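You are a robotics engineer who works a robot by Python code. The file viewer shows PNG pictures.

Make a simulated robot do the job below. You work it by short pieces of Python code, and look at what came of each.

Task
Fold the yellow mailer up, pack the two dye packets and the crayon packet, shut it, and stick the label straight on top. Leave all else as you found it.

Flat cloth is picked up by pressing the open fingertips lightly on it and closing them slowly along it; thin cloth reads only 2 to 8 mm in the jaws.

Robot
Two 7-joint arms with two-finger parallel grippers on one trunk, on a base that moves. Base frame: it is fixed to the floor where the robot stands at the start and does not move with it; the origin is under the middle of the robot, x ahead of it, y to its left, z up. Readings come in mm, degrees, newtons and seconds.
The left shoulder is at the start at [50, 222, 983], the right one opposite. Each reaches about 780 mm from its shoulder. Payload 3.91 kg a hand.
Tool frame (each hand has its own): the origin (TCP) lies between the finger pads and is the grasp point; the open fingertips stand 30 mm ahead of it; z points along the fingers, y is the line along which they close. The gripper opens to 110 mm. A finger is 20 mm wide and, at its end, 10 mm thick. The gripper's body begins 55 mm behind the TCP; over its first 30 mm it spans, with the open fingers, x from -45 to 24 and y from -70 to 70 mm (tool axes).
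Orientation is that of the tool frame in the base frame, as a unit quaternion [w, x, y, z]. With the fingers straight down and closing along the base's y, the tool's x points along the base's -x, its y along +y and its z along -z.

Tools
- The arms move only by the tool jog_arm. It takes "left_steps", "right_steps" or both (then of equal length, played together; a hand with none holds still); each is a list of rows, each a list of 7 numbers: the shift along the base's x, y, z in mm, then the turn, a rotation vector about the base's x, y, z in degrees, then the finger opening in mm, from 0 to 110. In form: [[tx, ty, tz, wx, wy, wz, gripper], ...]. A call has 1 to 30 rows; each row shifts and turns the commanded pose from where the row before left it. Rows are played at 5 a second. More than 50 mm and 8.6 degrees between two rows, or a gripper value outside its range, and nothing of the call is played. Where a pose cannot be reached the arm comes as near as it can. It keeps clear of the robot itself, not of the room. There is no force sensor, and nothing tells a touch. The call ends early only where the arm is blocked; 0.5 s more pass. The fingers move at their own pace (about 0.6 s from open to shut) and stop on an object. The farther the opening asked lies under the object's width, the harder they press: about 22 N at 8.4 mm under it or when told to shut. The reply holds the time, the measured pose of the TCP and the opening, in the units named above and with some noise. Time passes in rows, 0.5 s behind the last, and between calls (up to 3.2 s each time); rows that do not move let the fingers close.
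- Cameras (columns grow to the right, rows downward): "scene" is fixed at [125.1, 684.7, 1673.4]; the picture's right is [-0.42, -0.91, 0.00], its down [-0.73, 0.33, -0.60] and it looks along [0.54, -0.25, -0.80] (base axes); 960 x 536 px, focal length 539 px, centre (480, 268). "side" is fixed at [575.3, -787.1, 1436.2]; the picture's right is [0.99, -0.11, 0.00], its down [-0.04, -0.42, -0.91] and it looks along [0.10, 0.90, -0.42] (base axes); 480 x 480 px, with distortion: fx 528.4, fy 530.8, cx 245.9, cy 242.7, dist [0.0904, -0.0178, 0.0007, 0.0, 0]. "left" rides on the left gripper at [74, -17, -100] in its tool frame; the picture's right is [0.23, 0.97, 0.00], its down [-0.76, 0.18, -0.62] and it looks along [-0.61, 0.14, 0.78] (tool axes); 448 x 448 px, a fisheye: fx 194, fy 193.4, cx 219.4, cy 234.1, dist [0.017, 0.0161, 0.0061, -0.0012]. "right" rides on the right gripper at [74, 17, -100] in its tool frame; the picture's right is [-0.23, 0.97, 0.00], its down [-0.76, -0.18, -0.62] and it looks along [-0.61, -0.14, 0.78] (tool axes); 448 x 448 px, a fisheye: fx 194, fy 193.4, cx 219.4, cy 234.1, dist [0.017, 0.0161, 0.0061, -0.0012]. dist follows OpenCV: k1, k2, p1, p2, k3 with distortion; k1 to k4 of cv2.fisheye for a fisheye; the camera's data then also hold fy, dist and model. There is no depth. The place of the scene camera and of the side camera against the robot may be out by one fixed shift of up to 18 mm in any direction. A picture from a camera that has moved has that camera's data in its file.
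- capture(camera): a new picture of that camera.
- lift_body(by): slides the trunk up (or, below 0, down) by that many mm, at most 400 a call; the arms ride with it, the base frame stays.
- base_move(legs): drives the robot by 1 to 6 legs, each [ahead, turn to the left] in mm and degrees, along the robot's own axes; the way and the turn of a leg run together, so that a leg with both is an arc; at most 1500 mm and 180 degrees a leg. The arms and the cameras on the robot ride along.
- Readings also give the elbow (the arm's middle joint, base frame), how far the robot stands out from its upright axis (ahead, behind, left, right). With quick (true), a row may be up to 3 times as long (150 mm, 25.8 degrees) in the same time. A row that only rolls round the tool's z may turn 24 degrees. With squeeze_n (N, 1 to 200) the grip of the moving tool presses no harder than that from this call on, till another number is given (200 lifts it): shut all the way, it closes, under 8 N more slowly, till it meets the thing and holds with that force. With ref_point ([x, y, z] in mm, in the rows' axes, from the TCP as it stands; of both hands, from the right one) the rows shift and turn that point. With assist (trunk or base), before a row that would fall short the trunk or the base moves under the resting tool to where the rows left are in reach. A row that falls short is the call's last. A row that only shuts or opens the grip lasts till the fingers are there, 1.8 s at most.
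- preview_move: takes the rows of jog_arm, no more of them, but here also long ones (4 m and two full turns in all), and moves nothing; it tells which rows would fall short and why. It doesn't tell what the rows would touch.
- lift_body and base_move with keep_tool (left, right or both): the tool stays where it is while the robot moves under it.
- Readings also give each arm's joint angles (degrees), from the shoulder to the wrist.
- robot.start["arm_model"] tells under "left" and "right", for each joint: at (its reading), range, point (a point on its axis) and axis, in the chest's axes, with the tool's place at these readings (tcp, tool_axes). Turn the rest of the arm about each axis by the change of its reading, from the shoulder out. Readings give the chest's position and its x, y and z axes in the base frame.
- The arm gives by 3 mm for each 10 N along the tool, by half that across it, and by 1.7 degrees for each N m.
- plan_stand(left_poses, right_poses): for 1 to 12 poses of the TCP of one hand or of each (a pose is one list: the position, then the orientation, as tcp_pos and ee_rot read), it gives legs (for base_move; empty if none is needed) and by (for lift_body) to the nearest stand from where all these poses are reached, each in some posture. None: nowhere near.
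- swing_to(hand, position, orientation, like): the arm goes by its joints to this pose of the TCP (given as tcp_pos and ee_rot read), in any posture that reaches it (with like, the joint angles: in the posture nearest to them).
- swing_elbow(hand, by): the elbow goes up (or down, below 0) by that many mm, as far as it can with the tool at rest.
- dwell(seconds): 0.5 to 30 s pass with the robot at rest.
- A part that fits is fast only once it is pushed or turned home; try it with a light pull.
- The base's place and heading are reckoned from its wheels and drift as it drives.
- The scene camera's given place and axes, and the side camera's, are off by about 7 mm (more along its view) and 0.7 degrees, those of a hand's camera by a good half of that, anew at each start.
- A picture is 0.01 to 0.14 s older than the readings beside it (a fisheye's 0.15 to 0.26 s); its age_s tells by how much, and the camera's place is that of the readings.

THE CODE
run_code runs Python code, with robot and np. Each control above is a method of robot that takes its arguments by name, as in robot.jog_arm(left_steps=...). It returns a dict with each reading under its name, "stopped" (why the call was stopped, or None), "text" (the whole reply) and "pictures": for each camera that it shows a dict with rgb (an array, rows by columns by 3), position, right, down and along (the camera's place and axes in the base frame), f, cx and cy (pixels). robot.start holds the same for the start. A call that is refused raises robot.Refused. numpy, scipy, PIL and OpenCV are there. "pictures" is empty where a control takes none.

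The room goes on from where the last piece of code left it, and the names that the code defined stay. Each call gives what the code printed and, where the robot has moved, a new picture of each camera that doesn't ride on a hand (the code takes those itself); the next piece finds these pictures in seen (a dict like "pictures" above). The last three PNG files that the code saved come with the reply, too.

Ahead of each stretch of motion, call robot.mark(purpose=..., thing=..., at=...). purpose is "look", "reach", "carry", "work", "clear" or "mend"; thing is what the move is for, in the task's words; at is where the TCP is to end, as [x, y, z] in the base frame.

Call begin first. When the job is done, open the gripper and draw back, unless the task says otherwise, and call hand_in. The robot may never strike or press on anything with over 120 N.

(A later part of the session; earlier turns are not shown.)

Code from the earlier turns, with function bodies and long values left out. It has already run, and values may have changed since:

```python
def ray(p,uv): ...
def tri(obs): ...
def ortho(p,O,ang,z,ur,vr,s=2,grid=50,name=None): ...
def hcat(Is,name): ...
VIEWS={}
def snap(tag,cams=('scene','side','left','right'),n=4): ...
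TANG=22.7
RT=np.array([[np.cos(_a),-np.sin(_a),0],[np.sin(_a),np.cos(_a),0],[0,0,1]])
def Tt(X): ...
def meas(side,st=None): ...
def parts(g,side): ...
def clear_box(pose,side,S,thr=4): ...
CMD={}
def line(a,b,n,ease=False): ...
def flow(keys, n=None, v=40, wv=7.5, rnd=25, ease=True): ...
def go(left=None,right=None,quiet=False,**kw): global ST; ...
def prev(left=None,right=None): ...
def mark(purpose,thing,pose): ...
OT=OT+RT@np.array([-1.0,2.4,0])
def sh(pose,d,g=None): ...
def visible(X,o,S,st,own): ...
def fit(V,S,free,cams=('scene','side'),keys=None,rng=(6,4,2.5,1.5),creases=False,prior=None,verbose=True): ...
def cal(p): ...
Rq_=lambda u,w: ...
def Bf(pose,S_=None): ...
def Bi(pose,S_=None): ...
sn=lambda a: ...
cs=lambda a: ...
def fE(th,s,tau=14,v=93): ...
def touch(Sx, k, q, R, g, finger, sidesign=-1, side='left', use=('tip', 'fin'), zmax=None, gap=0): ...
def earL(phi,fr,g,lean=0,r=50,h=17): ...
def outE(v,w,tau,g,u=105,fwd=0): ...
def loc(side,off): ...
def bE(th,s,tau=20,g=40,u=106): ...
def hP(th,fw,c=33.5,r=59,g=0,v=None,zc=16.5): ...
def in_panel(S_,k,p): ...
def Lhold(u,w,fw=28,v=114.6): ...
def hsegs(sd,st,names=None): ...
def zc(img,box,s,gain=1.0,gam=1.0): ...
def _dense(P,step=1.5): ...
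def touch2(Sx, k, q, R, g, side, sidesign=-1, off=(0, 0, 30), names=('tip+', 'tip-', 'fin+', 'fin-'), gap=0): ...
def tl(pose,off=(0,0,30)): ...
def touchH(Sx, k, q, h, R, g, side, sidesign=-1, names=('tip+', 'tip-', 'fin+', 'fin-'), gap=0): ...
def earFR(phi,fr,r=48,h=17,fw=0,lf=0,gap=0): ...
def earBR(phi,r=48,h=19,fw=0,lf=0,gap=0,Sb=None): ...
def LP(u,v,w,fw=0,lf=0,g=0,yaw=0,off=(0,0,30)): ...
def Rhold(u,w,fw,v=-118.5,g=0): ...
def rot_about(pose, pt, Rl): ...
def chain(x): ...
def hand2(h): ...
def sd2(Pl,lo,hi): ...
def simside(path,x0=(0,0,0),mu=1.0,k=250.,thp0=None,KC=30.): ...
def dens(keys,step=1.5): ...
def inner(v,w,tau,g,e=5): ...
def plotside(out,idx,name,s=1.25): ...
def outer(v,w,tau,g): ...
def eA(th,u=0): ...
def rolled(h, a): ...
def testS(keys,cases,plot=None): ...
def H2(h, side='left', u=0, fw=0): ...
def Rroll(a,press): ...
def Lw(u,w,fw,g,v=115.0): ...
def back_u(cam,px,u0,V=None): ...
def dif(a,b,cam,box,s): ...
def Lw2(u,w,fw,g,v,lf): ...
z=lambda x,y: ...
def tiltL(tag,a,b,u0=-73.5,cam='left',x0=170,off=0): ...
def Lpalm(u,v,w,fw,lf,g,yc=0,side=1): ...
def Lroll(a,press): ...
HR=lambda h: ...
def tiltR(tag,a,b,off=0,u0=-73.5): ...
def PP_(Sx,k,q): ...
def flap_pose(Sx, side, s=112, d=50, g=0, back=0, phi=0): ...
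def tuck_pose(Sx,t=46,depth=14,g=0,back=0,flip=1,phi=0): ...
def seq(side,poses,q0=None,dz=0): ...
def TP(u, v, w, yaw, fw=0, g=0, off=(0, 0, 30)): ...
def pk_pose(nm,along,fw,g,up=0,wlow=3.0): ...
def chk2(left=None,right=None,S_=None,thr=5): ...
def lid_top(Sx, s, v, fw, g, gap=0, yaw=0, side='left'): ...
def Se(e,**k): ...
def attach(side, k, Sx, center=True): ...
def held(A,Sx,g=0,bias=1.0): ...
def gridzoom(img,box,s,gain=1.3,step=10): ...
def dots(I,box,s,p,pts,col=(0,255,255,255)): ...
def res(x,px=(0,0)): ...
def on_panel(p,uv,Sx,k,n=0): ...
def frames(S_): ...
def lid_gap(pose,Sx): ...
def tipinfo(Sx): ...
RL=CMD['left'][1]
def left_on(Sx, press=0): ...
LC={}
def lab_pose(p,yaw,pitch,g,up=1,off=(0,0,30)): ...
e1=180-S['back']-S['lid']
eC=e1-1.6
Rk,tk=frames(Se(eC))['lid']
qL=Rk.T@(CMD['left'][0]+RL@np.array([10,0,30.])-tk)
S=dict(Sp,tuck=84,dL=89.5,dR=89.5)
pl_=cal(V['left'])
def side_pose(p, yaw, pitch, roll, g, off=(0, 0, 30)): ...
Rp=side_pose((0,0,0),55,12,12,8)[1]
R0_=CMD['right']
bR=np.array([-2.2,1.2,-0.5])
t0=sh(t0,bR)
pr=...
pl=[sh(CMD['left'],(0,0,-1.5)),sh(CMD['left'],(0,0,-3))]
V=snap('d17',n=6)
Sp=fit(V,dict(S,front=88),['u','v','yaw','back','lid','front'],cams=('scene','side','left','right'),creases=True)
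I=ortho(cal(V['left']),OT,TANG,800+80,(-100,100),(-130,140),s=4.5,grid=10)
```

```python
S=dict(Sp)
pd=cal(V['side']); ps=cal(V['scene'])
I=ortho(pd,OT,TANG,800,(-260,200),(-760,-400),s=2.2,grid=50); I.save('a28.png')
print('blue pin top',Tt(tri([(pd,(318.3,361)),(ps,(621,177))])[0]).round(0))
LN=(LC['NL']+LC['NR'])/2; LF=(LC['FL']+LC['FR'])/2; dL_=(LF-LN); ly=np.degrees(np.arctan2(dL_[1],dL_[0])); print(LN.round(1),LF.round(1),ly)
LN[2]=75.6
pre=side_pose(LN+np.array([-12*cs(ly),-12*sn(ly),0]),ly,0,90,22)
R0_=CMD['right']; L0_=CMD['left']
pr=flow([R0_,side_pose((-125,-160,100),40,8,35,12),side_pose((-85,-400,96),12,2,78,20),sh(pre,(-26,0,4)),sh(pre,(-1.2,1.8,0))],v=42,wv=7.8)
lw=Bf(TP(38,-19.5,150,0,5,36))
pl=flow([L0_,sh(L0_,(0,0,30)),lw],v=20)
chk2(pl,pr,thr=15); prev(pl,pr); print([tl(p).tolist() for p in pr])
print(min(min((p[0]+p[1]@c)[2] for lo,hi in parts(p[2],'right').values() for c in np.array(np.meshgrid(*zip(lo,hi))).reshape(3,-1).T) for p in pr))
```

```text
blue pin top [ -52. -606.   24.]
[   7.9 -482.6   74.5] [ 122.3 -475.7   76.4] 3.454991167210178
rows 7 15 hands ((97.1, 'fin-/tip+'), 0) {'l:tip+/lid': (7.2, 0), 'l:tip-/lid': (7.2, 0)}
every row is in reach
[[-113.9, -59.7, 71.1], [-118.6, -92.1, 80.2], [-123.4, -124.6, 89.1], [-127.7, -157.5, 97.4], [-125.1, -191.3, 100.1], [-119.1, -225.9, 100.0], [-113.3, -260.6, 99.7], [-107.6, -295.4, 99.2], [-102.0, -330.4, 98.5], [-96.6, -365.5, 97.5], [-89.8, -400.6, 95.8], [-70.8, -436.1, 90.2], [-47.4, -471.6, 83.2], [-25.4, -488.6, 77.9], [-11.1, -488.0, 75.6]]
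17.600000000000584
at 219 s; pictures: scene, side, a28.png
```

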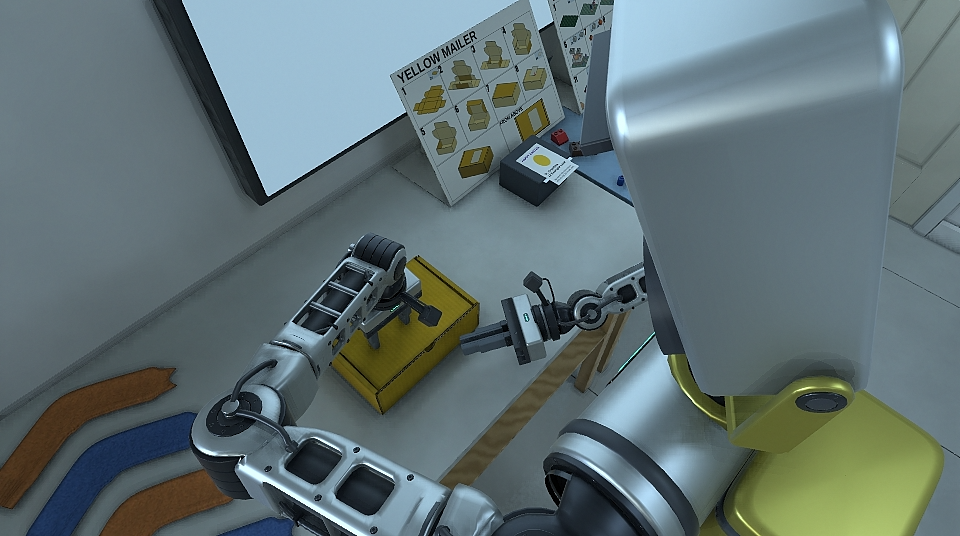

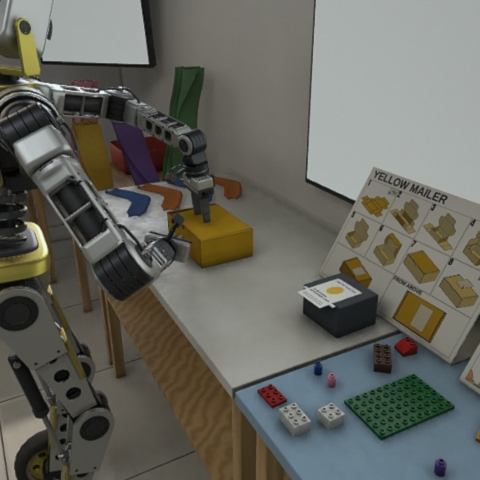

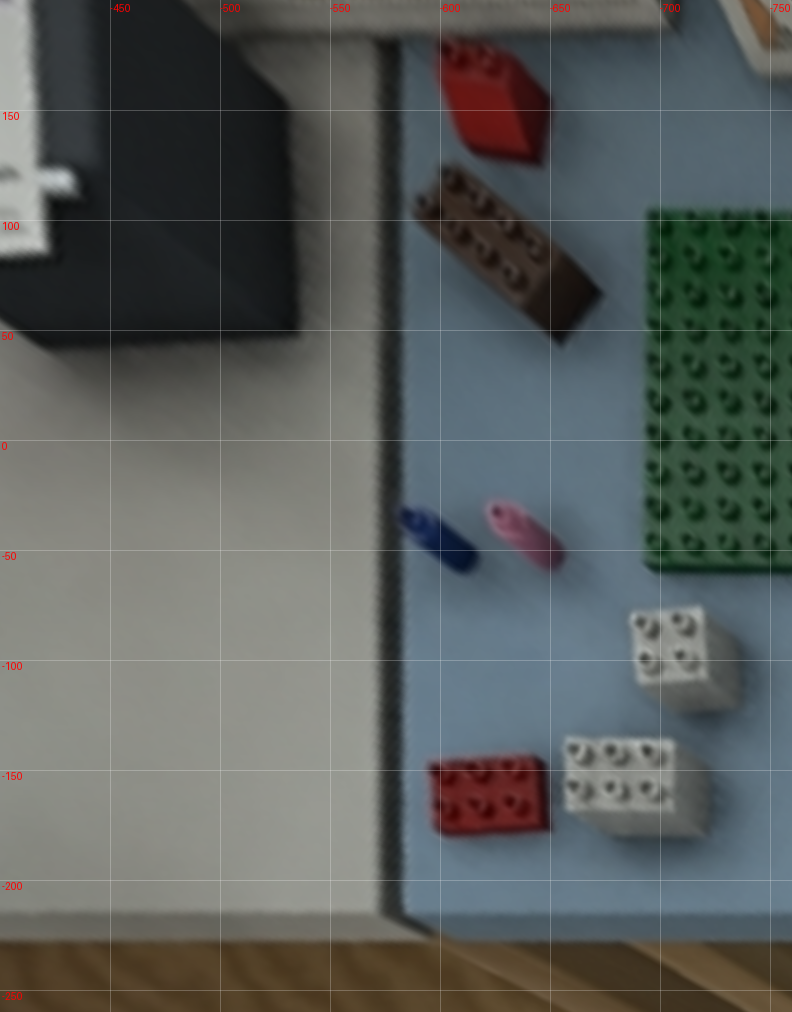

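```python
mark('reach','label',pre)
go(pl,pr)
V=snap('d18',n=6)
Sp=fit(V,dict(S),['u','v','yaw','back','lid','front'],cams=('scene','side','left'),creases=True)
print('lid elevation',180-Sp['back']-Sp['lid'])
hcat([zc(V['left']['rgb'],(0,0,448,448),2,1.4),zc(V['right']['rgb'],(0,0,448,448),2,1.3)],'a29.png')
hcat([gridzoom(V['scene']['rgb'],(310,245,495,425),5.6,1.7),gridzoom(V['side']['rgb'],(160,195,260,275),9,1.6)],'b29.png')
p=cal(V['right']); m=meas('right')
pts=dict(LC)
for nm,o in {'f+a':(10,11,30),'f+b':(-10,11,30),'f-a':(10,-11,30),'f-b':(-10,-11,30)}.items(): pts[nm]=m[0]+m[1]@np.array(o,float)
box=(150,90,290,260)
dots(gridzoom(V['right']['rgb'],box,7),box,7,p,pts).save('c29.png')
```

```text
["left joints allow a turn about the tool's z of: [230.0, -110.0]", "right joints allow a turn about the tool's z of: [90.0, -250.0]"]
t 222.5 chest [-483.  -17.  420.]
left tcp [ 42.6 -12.4 179.8] err [ 3.3  0.5 -0.1] rot err [ 0.1 -0.2  0. ] g 36.2 q [86, 12, -93, 71, 83, -83, 63] elb [-126.  229.  396.]
right tcp [ -30.5 -485.2   72.9] err [ 4.7 -1.9 -2.7] rot err [ 0.2 -0.1  0. ] g 22.3 q [20, 68, -70, 77, -98, -50, 84] elb [-402. -513.  297.]
{'u': 3.5, 'v': 7.2, 'yaw': 0.2, 'back': 87.4, 'lid': 93.4, 'front': 94.4} n [('scene', 254), ('side', 498), ('left', 392)] med 0.31
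lid elevation -0.8599999999999994
at 222 s; pictures: scene, side, a29.png, b29.png, c29.png
```

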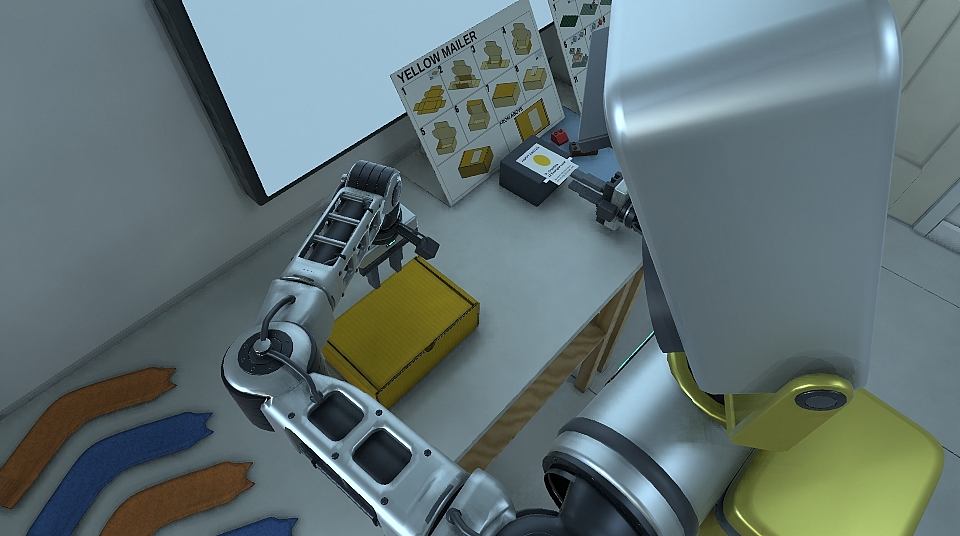

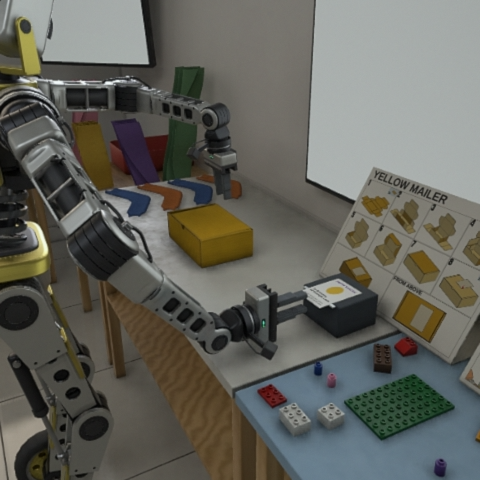

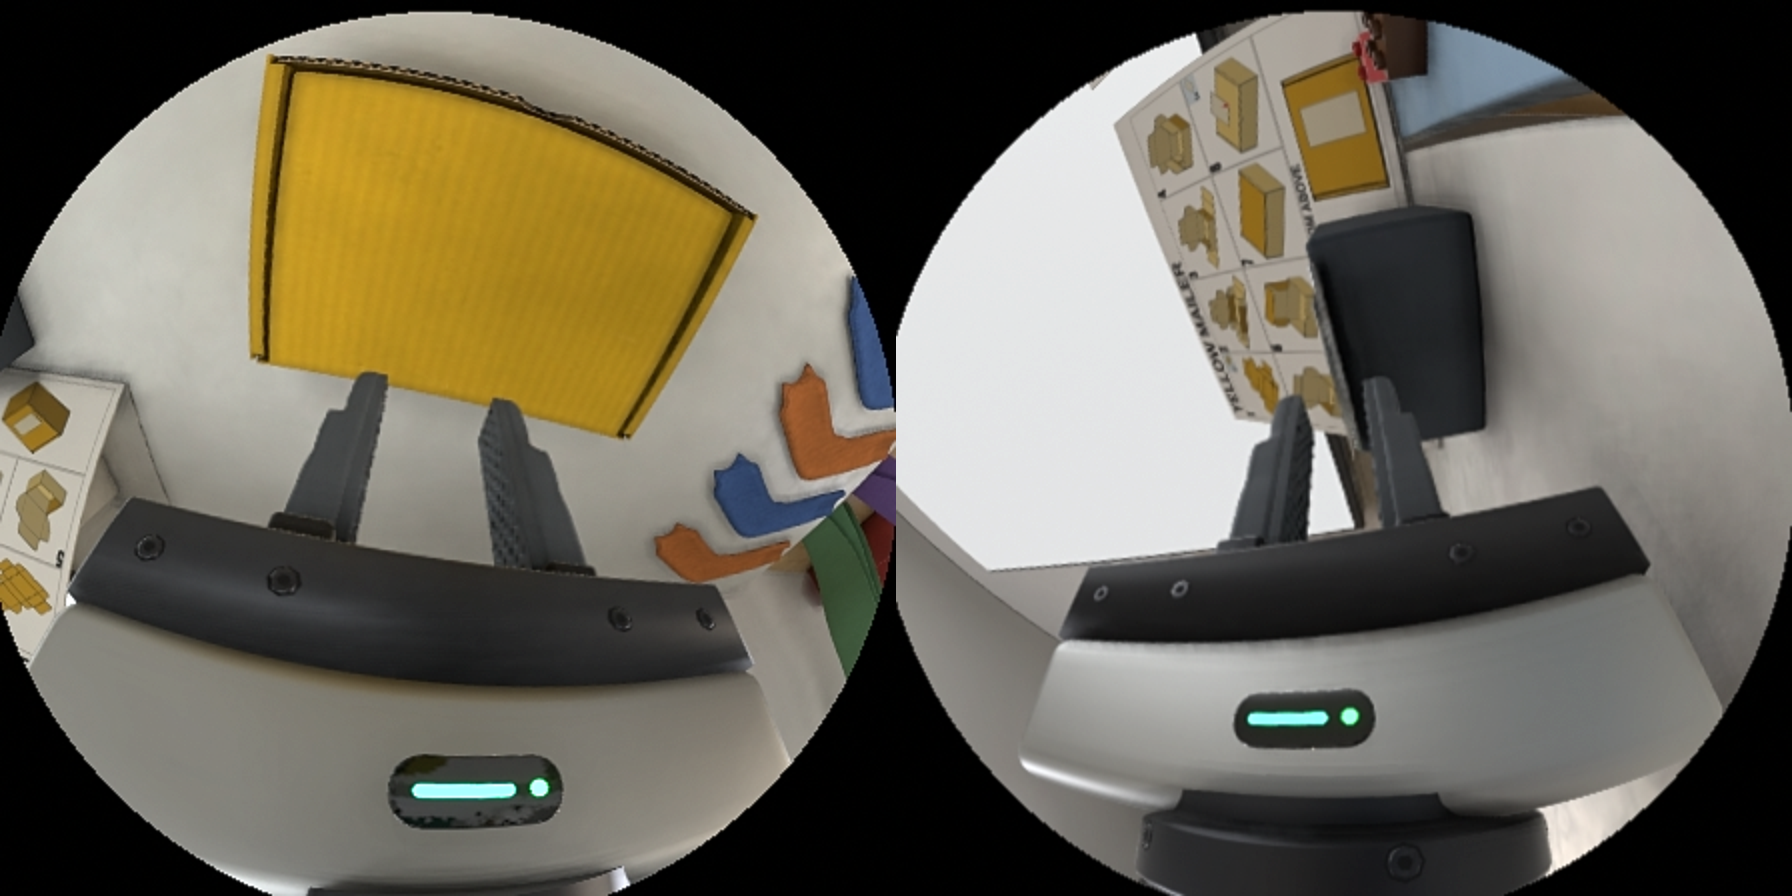

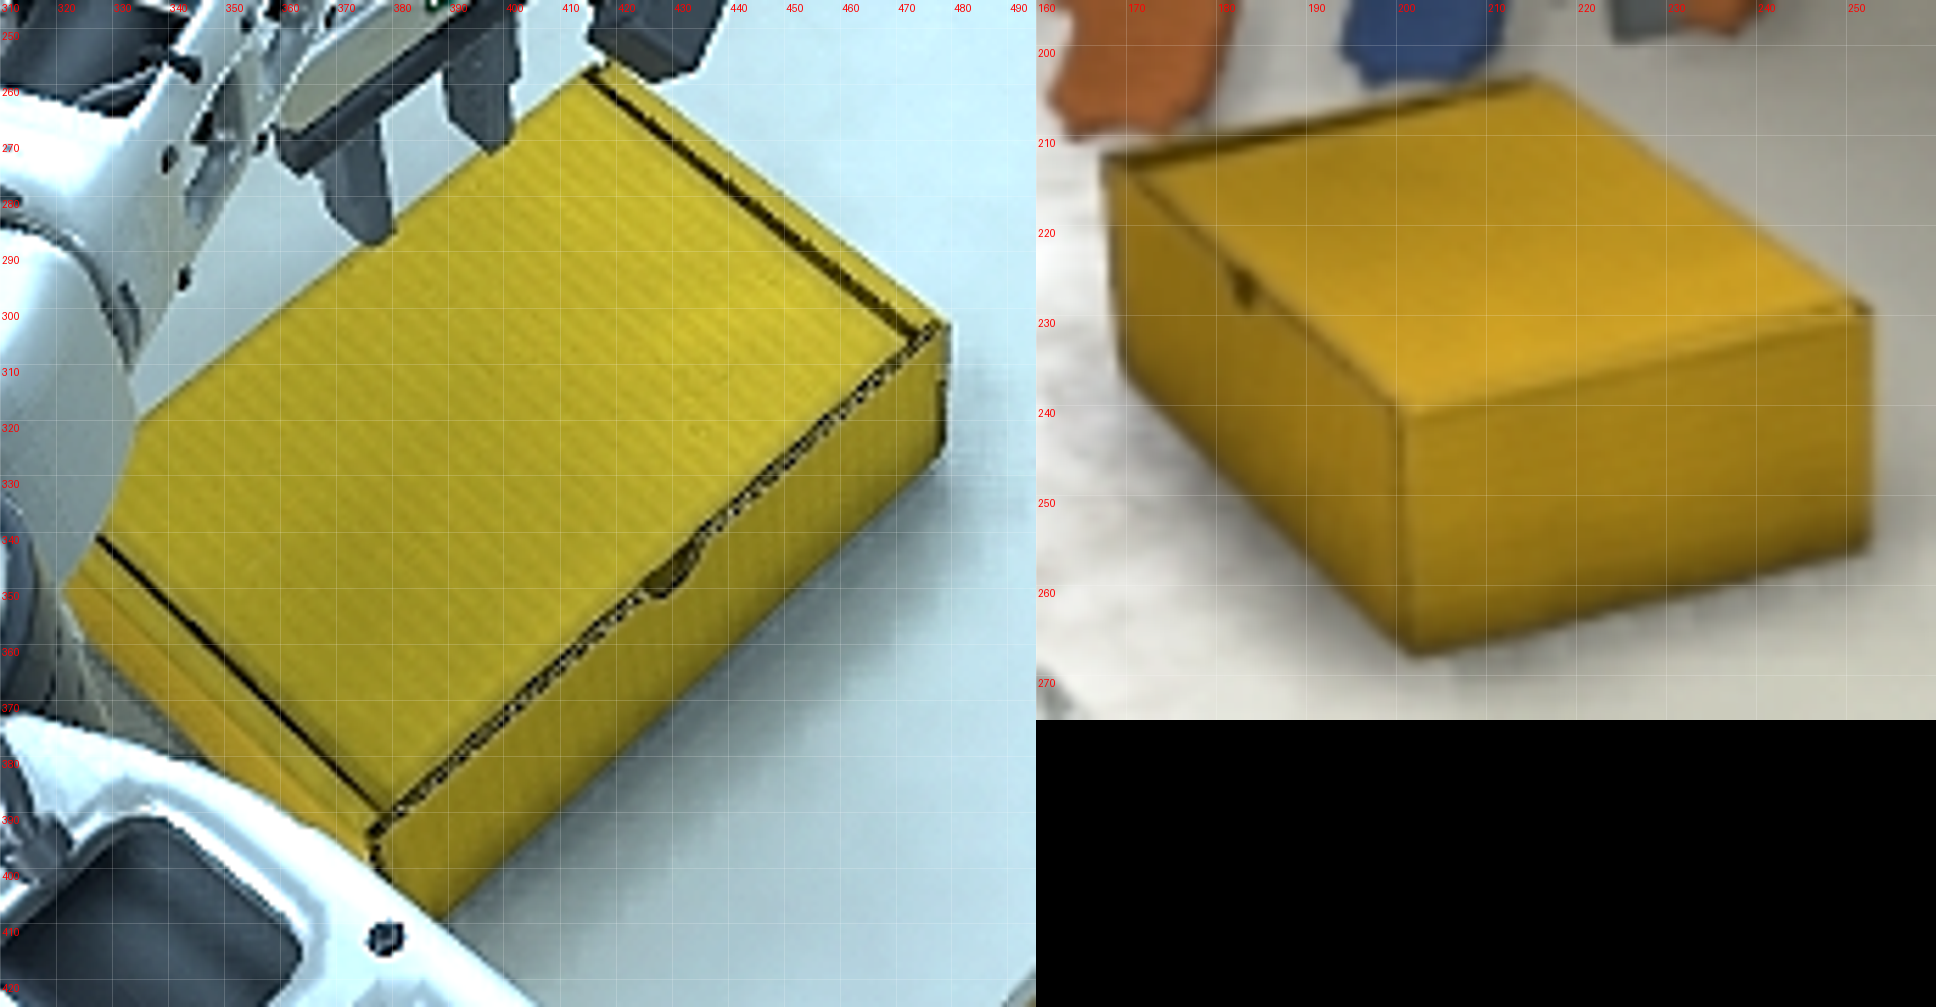

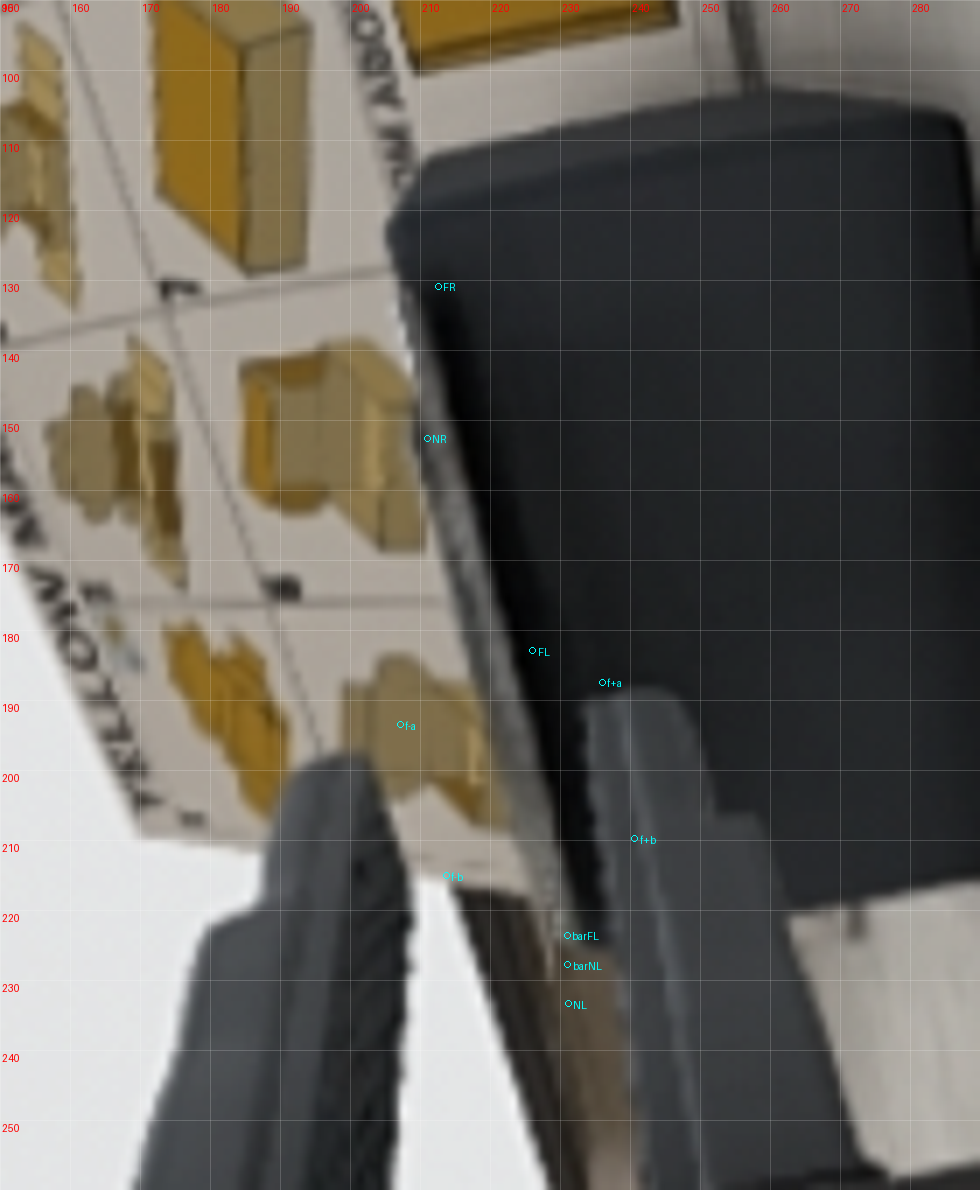

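```python
S.update(u=3.6,v=6.8,yaw=0.2,back=87.3,lid=93.6,front=90.3)
ps=cal(V['scene']); pd=cal(V['side'])
m=meas('right'); pts={'NL':LC['NL'],'NR':LC['NR']}
for nm,o in {'a':(10,-21,30),'b':(-10,-21,30),'c':(10,-11,30),'d':(-10,-11,30),'e':(10,21,30),'f':(-10,11,30),'g':(10,11,30)}.items(): pts[nm]=m[0]+m[1]@np.array(o,float)
b1=(545,150,610,210); b2=(270,275,335,335)
hcat([dots(gridzoom(V['scene']['rgb'],b1,14,1.4,5),b1,14,ps,pts,(255,0,0,255)),dots(gridzoom(V['side']['rgb'],b2,14,1.4,5),b2,14,pd,pts,(255,0,0,255))],'a30.png')
# tool pose implied by the hand camera's own pose
for tag in('d1','d2','d3','d6','d7','d10','d11','d13','d18'):
    Vv=VIEWS[tag]; mm=meas('right',Vv['st']); cp=Tt(np.array(Vv['right']['position'])); print(tag,(mm[1].T@(cp-mm[0])).round(1),(mm[1].T@(Tt(cal(Vv['right'])['position'])-mm[0])).round(1))
```

```text
d1 [ 73.2  15.9 -99.3] [  72.9   15.2 -100.9]
d2 [  73.3   15.4 -100.8] [  73.    14.8 -102.4]
d3 [  72.2   17.7 -100.1] [  71.9   17.  -101.7]
d6 [ 71.7  16.6 -99.7] [  71.3   16.  -101.3]
d7 [  72.5   16.4 -100.9] [  71.8   16.  -102.5]
d10 [  74.1   16.3 -100.1] [ 72.5  14.1 -99.7]
d11 [ 73.   17.  -98.4] [ 71.4  14.9 -98. ]
d13 [  74.8   17.5 -100.7] [  76.3   16.4 -100.2]
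d18 [  72.3   15.3 -101.4] [  72.    12.7 -101. ]
at 222 s; pictures: a30.png
```

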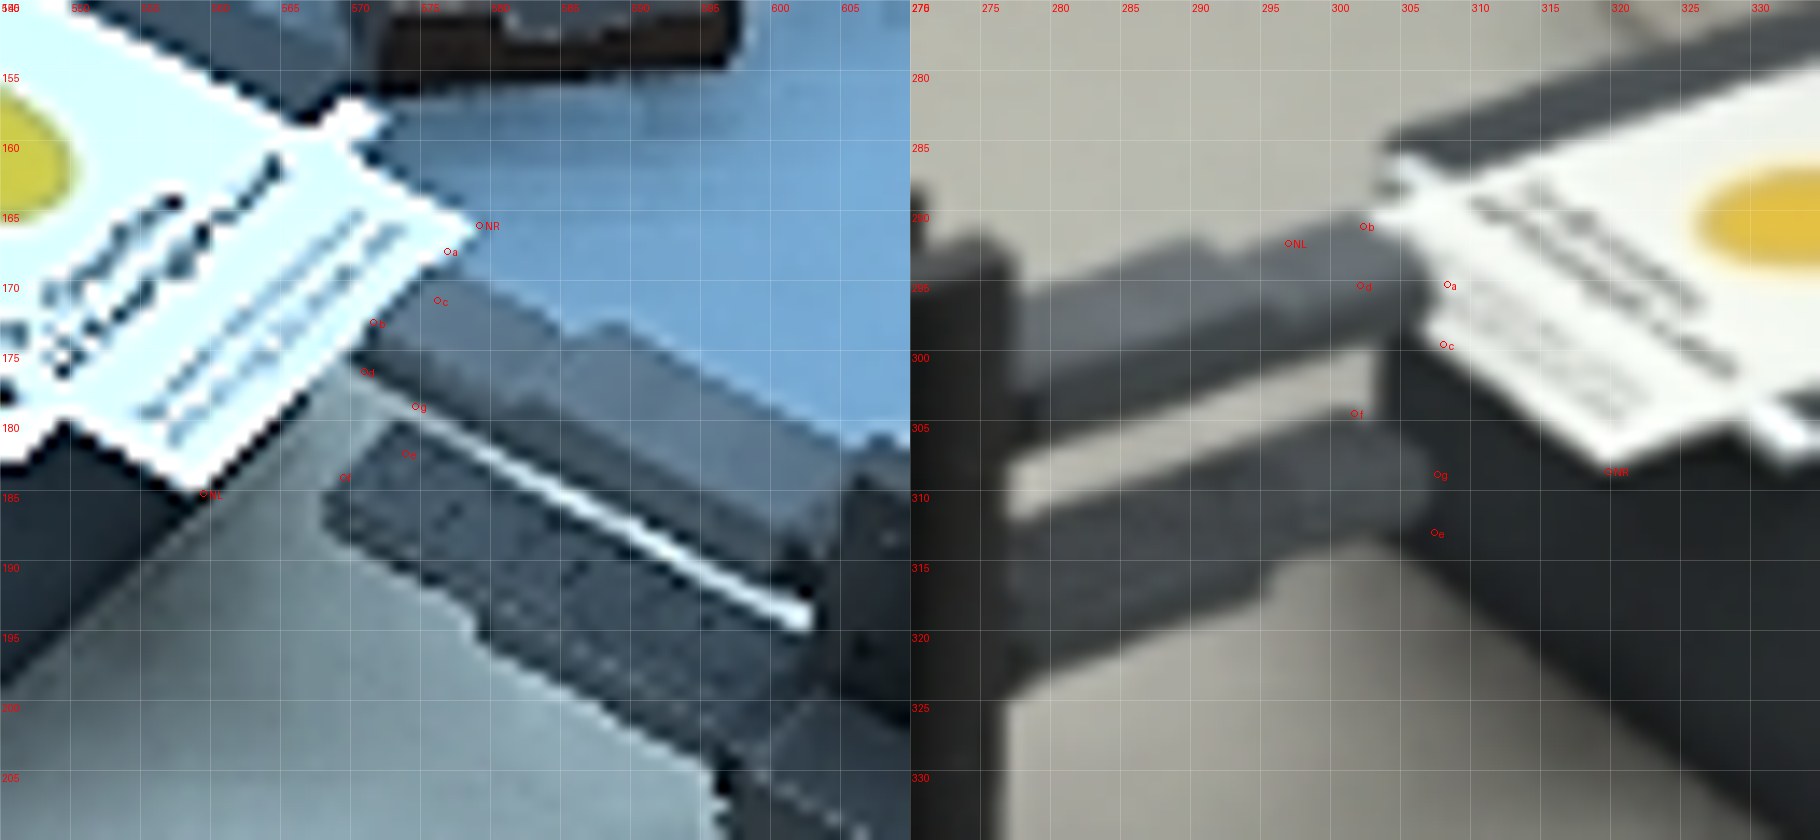

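```python
R0_=CMD['right']; z=R0_[1][:,2]
g1=(R0_[0]+z*26+np.array([0,0.5,0.7]),R0_[1],22)
pr=[(R0_[0]+z*d+np.array([0,0.5,0.7]),R0_[1],22) for d in(8,18,24,26)]+[sh(g1,(0,0,0),0)]*4
mark('reach','label',g1)
go(None,pr)
V=snap('d19')
b1=(495,125,610,215); b2=(270,265,385,345)
hcat([gridzoom(V['scene']['rgb'],b1,8,1.2),gridzoom(V['side']['rgb'],b2,8,1.2)],'a31.png')
gridzoom(V['right']['rgb'],(150,90,290,270),6).save('b31.png')
```

```text
["right joints allow a turn about the tool's z of: [80.0, -260.0]"]
t 224.6 chest [-483.  -15.  419.]
left tcp [ 42.5 -12.4 179.8] err [ 3.2  0.5 -0.1] rot err [ 0.1 -0.2  0. ] g 36.2 q [86, 12, -93, 71, 83, -83, 63] elb [-130.  229.  394.]
right tcp [  -6.7 -481.4   75.2] err [ 2.5 -0.1 -1.1] rot err [ 0.1 -0.2  0.1] g 0.1 q [25, 65, -73, 74, -98, -48, 85] elb [-387. -504.  293.]
at 225 s; pictures: scene, side, a31.png, b31.png
```

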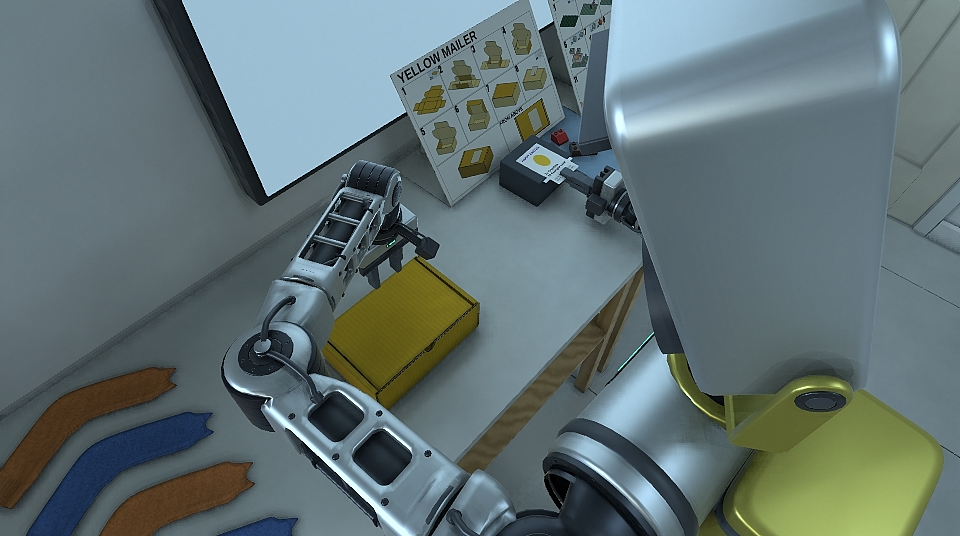

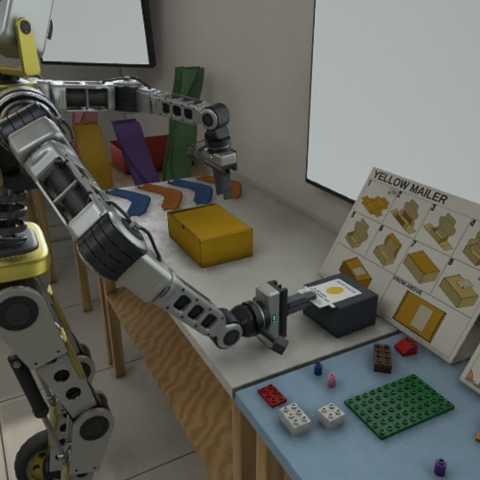

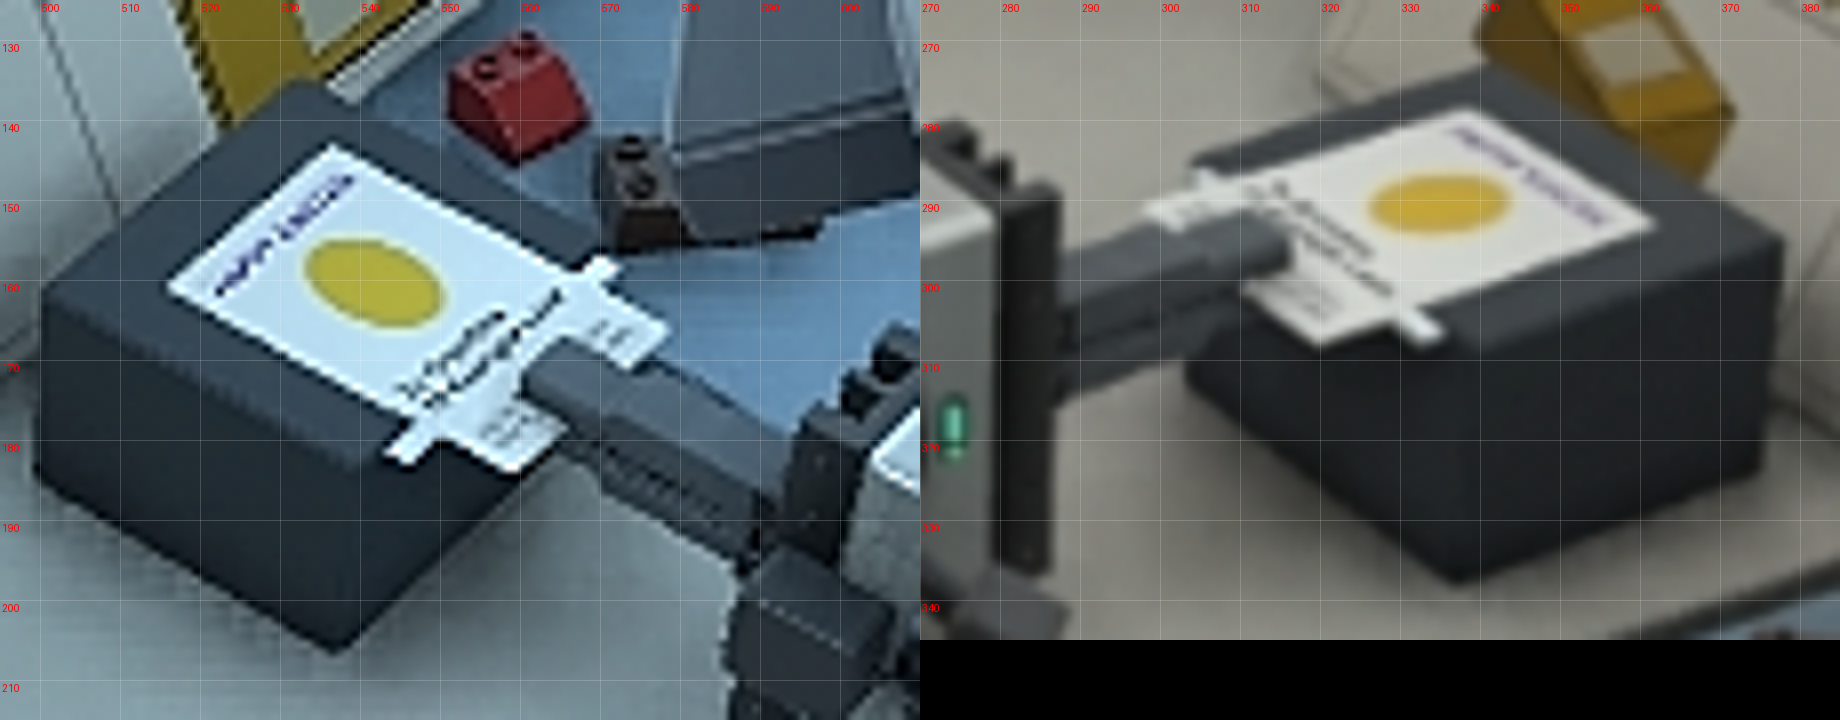

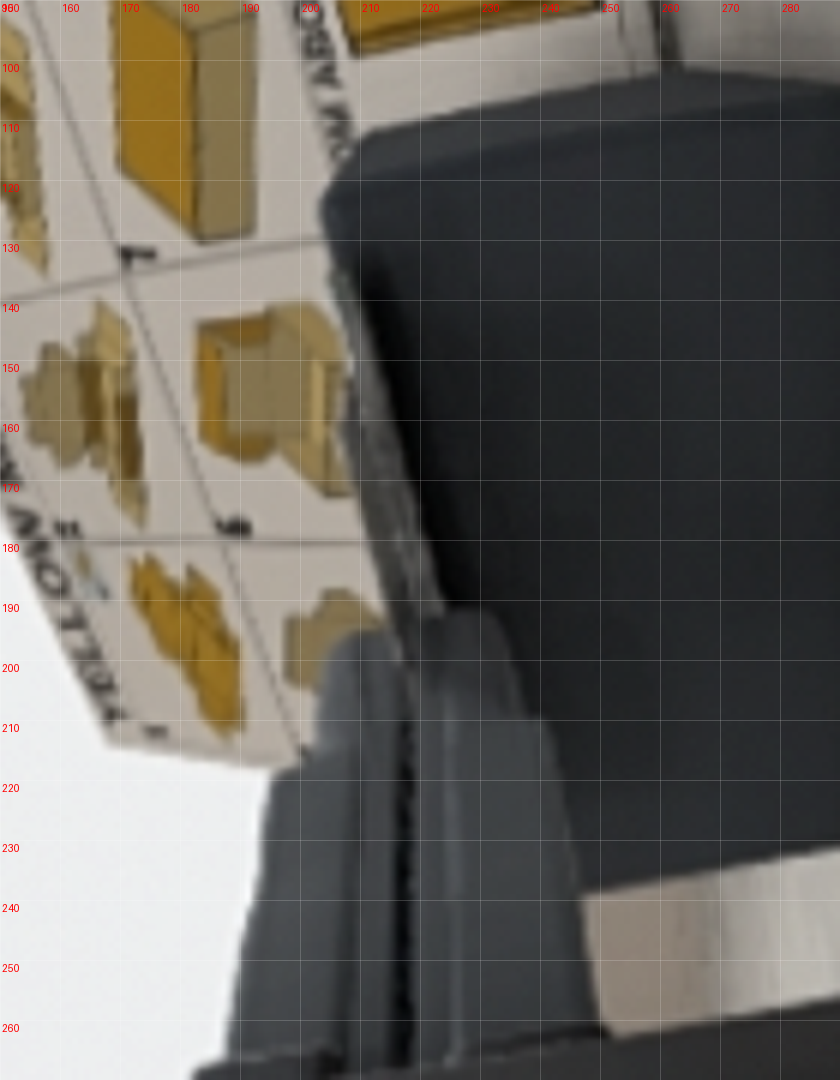

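```python
R0_=CMD['right']; z=R0_[1][:,2]
pr=[(R0_[0]-z*a+np.array([0,0,b]),R0_[1],0) for a,b in((1.5,3),(5,9),(11,18),(19,30),(27,42),(32,50))]
mark('carry','label',pr[-1])
go(None,pr)
V=snap('d20')
b1=(495,115,625,215); b2=(260,245,385,345)
hcat([gridzoom(V['scene']['rgb'],b1,7.5,1.2),gridzoom(V['side']['rgb'],b2,7.5,1.2)],'a32.png')
gridzoom(V['right']['rgb'],(130,60,330,280),4.5).save('b32.png')
```

```text
["right joints allow a turn about the tool's z of: [90.0, -250.0]"]
t 226.1 chest [-483.  -15.  419.]
left tcp [ 42.6 -12.4 179.6] err [ 3.3  0.5 -0.3] rot err [ 0.1 -0.2  0. ] g 36.2 q [86, 12, -93, 71, 83, -83, 63] elb [-130.  229.  394.]
right tcp [ -36.2 -483.8  127. ] err [ 5.  -0.6  0.7] rot err [ 0.2  0.1 -0.1] g 0.1 q [22, 77, -71, 90, -91, -48, 79] elb [-417. -528.  342.]
at 226 s; pictures: scene, side, a32.png, b32.png
```

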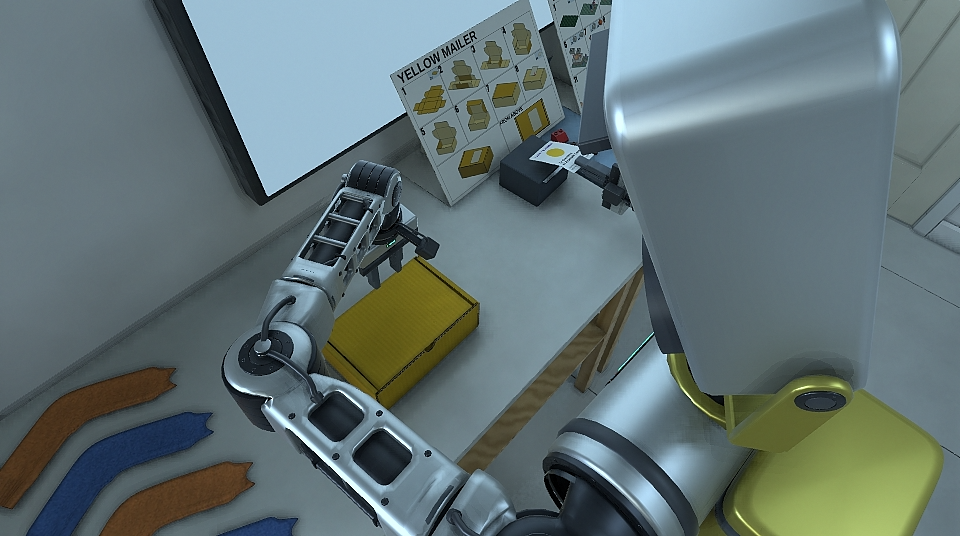

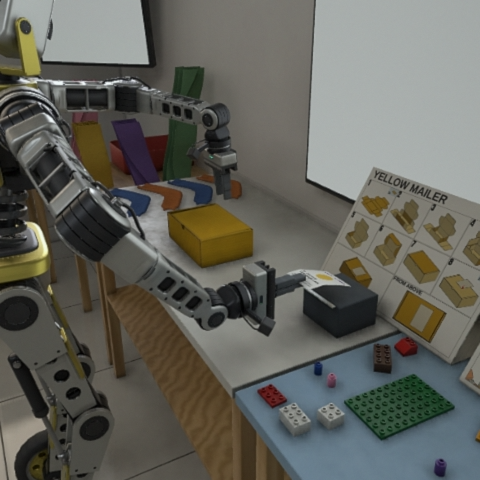

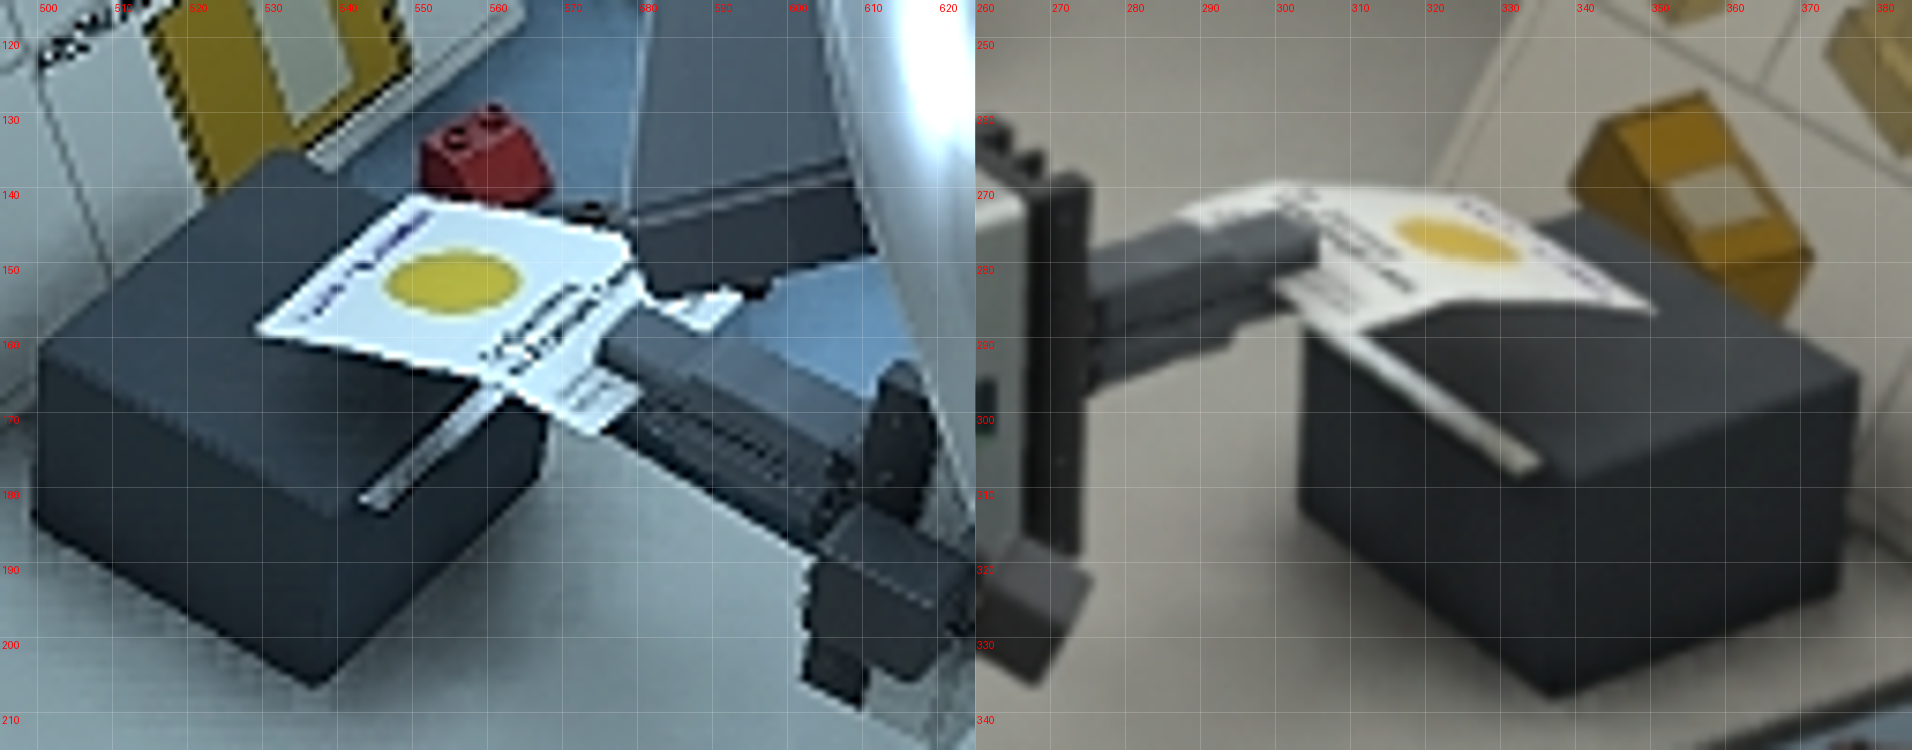

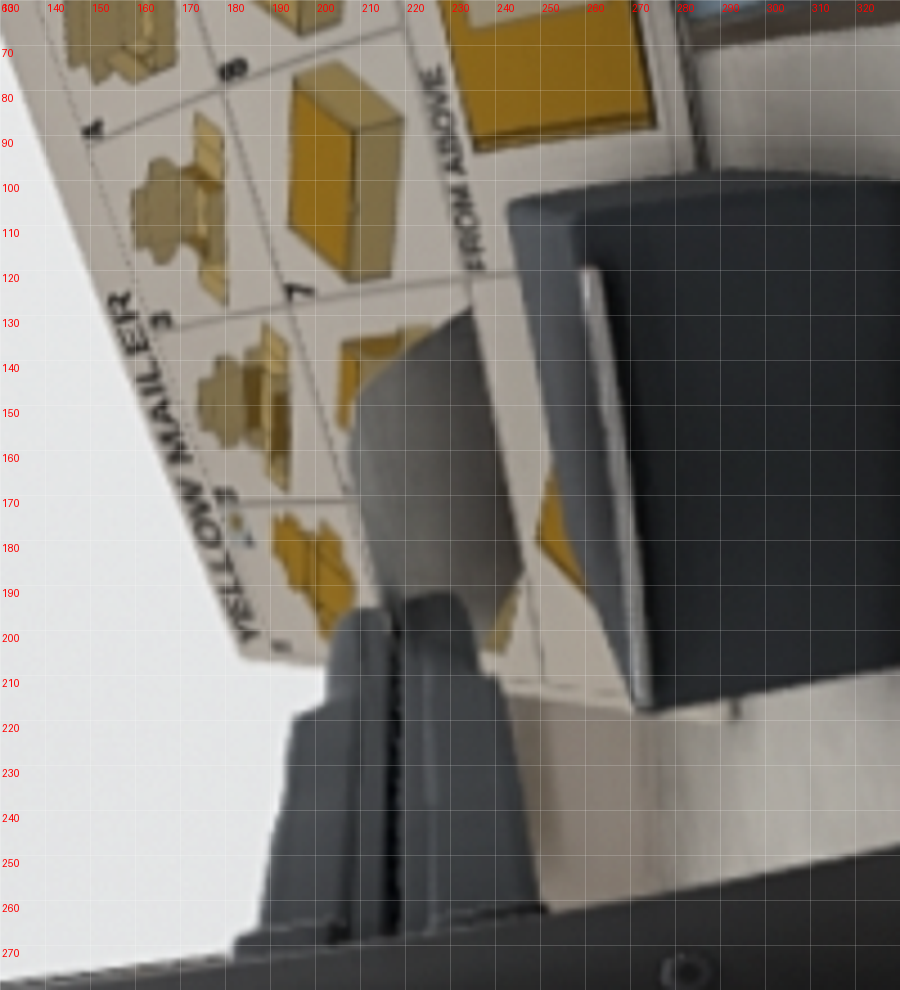

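```python
ps=cal(V['scene']); pd=cal(V['side']); p=cal(V['right']); m=meas('right')
C={'FL':[(ps,(528.6,159)),(pd,(326.5,271.3)),(p,(246.2,186.3))],
   'FR':[(ps,(550.2,140.8)),(pd,(351.3,286.8)),(p,(234.8,128))],
   'NL':[(ps,(574.5,173.2)),(pd,(286.3,273.7))],
   'kinkL':[(ps,(560,165.8)),(pd,(300.5,269.2))]}
for k,o in C.items():
    X,r=tri(o); X=Tt(X); print(k,X.round(1),'tool',(m[1].T@(X-m[0])).round(1),r)
    if len(o)==3: X=Tt(tri(o[:2])[0]); print('   fixed only',X.round(1),(m[1].T@(X-m[0])).round(1))
# right edge profile from the side camera, on the plane x=+38 of the tool
for uv in((310,289.5),(318,286.5),(323.5,285),(331,285),(338,285.3),(345,286),(351.3,286.8)):
    o,d=ray(pd,uv); o=m[1].T@(Tt(o)-m[0]); d=m[1].T@RT.T@d; print(uv,(o+d*(38-o[0])/d[0]).round(1))
```

```text
FL [  86.7 -438.9  102.3] tool [-37.5  24.6 125.4] [1.3, 1.7, 2.5]
   fixed only [  86.1 -437.1  102.2] [-39.4  24.6 124.9]
FR [  90.6 -516.3  101.4] tool [ 40.   25.1 124.7] [1.2, 0.3, 1.2]
   fixed only [  90.8 -515.9  100.6] [ 39.6  26.  125. ]
NL [ -23.7 -445.3  127.4] tool [-37.7  -0.3  14.8] [0.3, 0.3]
kinkL [  11.9 -443.2  127.4] tool [-37.7  -0.4  50.4] [0.9, 0.9]
(310, 289.5) [38.   1.4 17.5]
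(318, 286.5) [38.   0.5 37.3]
(323.5, 285) [38.   1.1 51.3]
(331, 285) [38.   6.7 71. ]
(338, 285.3) [38.  12.8 89.9]
(345, 286) [ 38.   19.9 109.2]
(351.3, 286.8) [ 38.   26.9 127. ]
at 226 s; pictures: none, as the robot has not moved
```

```python
R0_=CMD['right']
bR=np.array([-3.0,0.8,0.5])   # command minus reading, about
UF,VC=65.0,-12.7
hov=side_pose((UF-125,VC-0.3,112.5),0.3,0,90,0,off=(0,0,0)); hov=sh(hov,bR)
pr=flow([R0_,(np.array([-58,-330,134.]),line(R0_,hov,2)[0][1],0),sh(hov,(0,-50,16)),hov],v=40,wv=7)
pr=pr[:-1]+line(pr[-2],hov,2)
chk2(None,pr,thr=20); prev(None,pr); print([np.round(p[0]).tolist() for p in pr])
```

```text
rows 0 15 hands ((66.6, 'tip-/tip-'), 11) {'r:fin+/front': (17.0, 14), 'r:fin+/lid': (19.2, 14), 'r:fin+/tuck': (19.4, 14)}
every row is in reach
[[-44.0, -461.0, 127.0], [-48.0, -424.0, 129.0], [-52.0, -387.0, 131.0], [-56.0, -350.0, 133.0], [-58.0, -313.0, 134.0], [-59.0, -275.0, 133.0], [-60.0, -238.0, 132.0], [-60.0, -201.0, 132.0], [-61.0, -163.0, 131.0], [-62.0, -126.0, 130.0], [-63.0, -88.0, 129.0], [-63.0, -52.0, 125.0], [-63.0, -25.0, 117.0], [-63.0, -18.0, 115.0], [-63.0, -12.0, 113.0]]
at 226 s; pictures: scene, side
```

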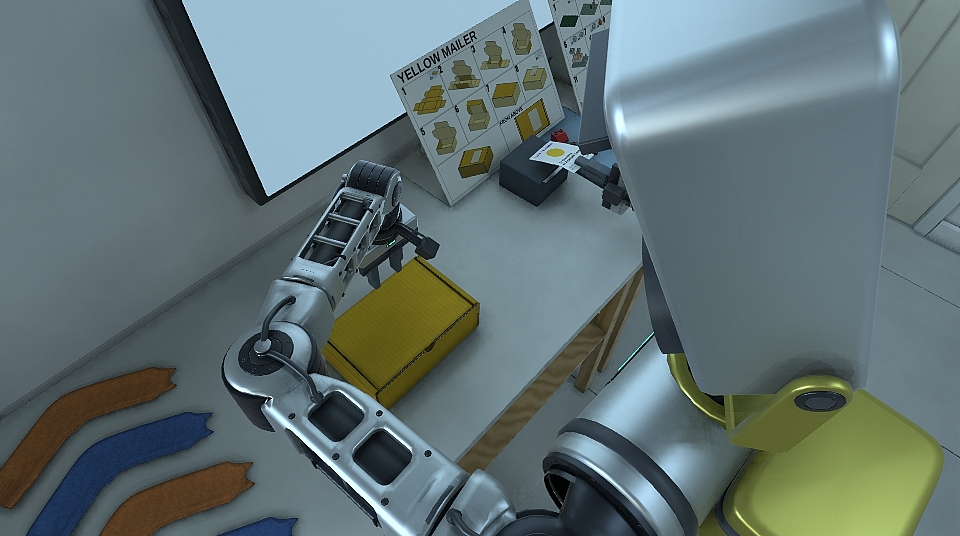

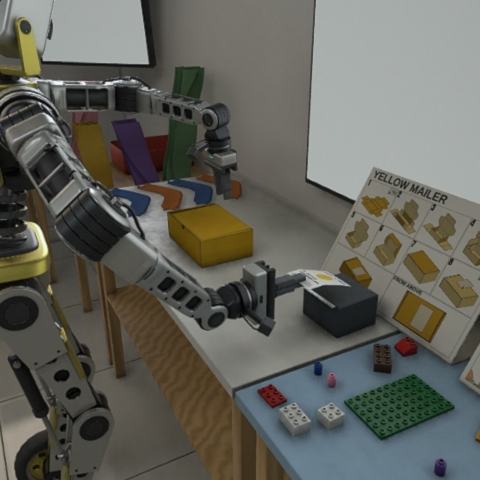

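```python
hov=sh(hov,(0,0,3))
pr=flow([R0_,(np.array([-58,-330,135.]),line(R0_,hov,2)[0][1],0),sh(hov,(0,-45,15)),hov],v=40,wv=7)
pr=pr[:-1]+line(pr[-2],hov,2)
mark('carry','label',hov)
go(None,pr)
V=snap('d21',n=6)
pl_=cal(V['left'])
Is=[ortho(pl_,OT,TANG,800+z,(-90,100),(-130,140),s=3.4,grid=10) for z in(80,91)]
hcat(Is,'a33.png')
hcat([gridzoom(V['scene']['rgb'],(340,245,495,385),6.5,1.3),gridzoom(V['side']['rgb'],(160,180,260,275),9,1.4)],'b33.png')
hcat([gridzoom(V['left']['rgb'],(110,20,330,230),4.3,1.2),gridzoom(V['right']['rgb'],(130,60,330,280),4)],'c33.png')
```

```text
["right joints allow a turn about the tool's z of: [170.0, -220.0]"]
t 229.5 chest [-483.  -15.  419.]
left tcp [ 42.8 -12.5 179.5] err [ 3.5  0.4 -0.4] rot err [ 0.1 -0.2  0. ] g 36.2 q [86, 12, -93, 71, 83, -83, 63] elb [-130.  229.  394.]
right tcp [-60.8 -13.9 115.1] err [ 2.2 -1.7 -0.9] rot err [-0.1  0.  -0. ] g 0.1 q [22, 12, -79, 96, -67, -75, 2] elb [-332. -290.  146.]
at 230 s; pictures: scene, side, a33.png, b33.png, c33.png
```

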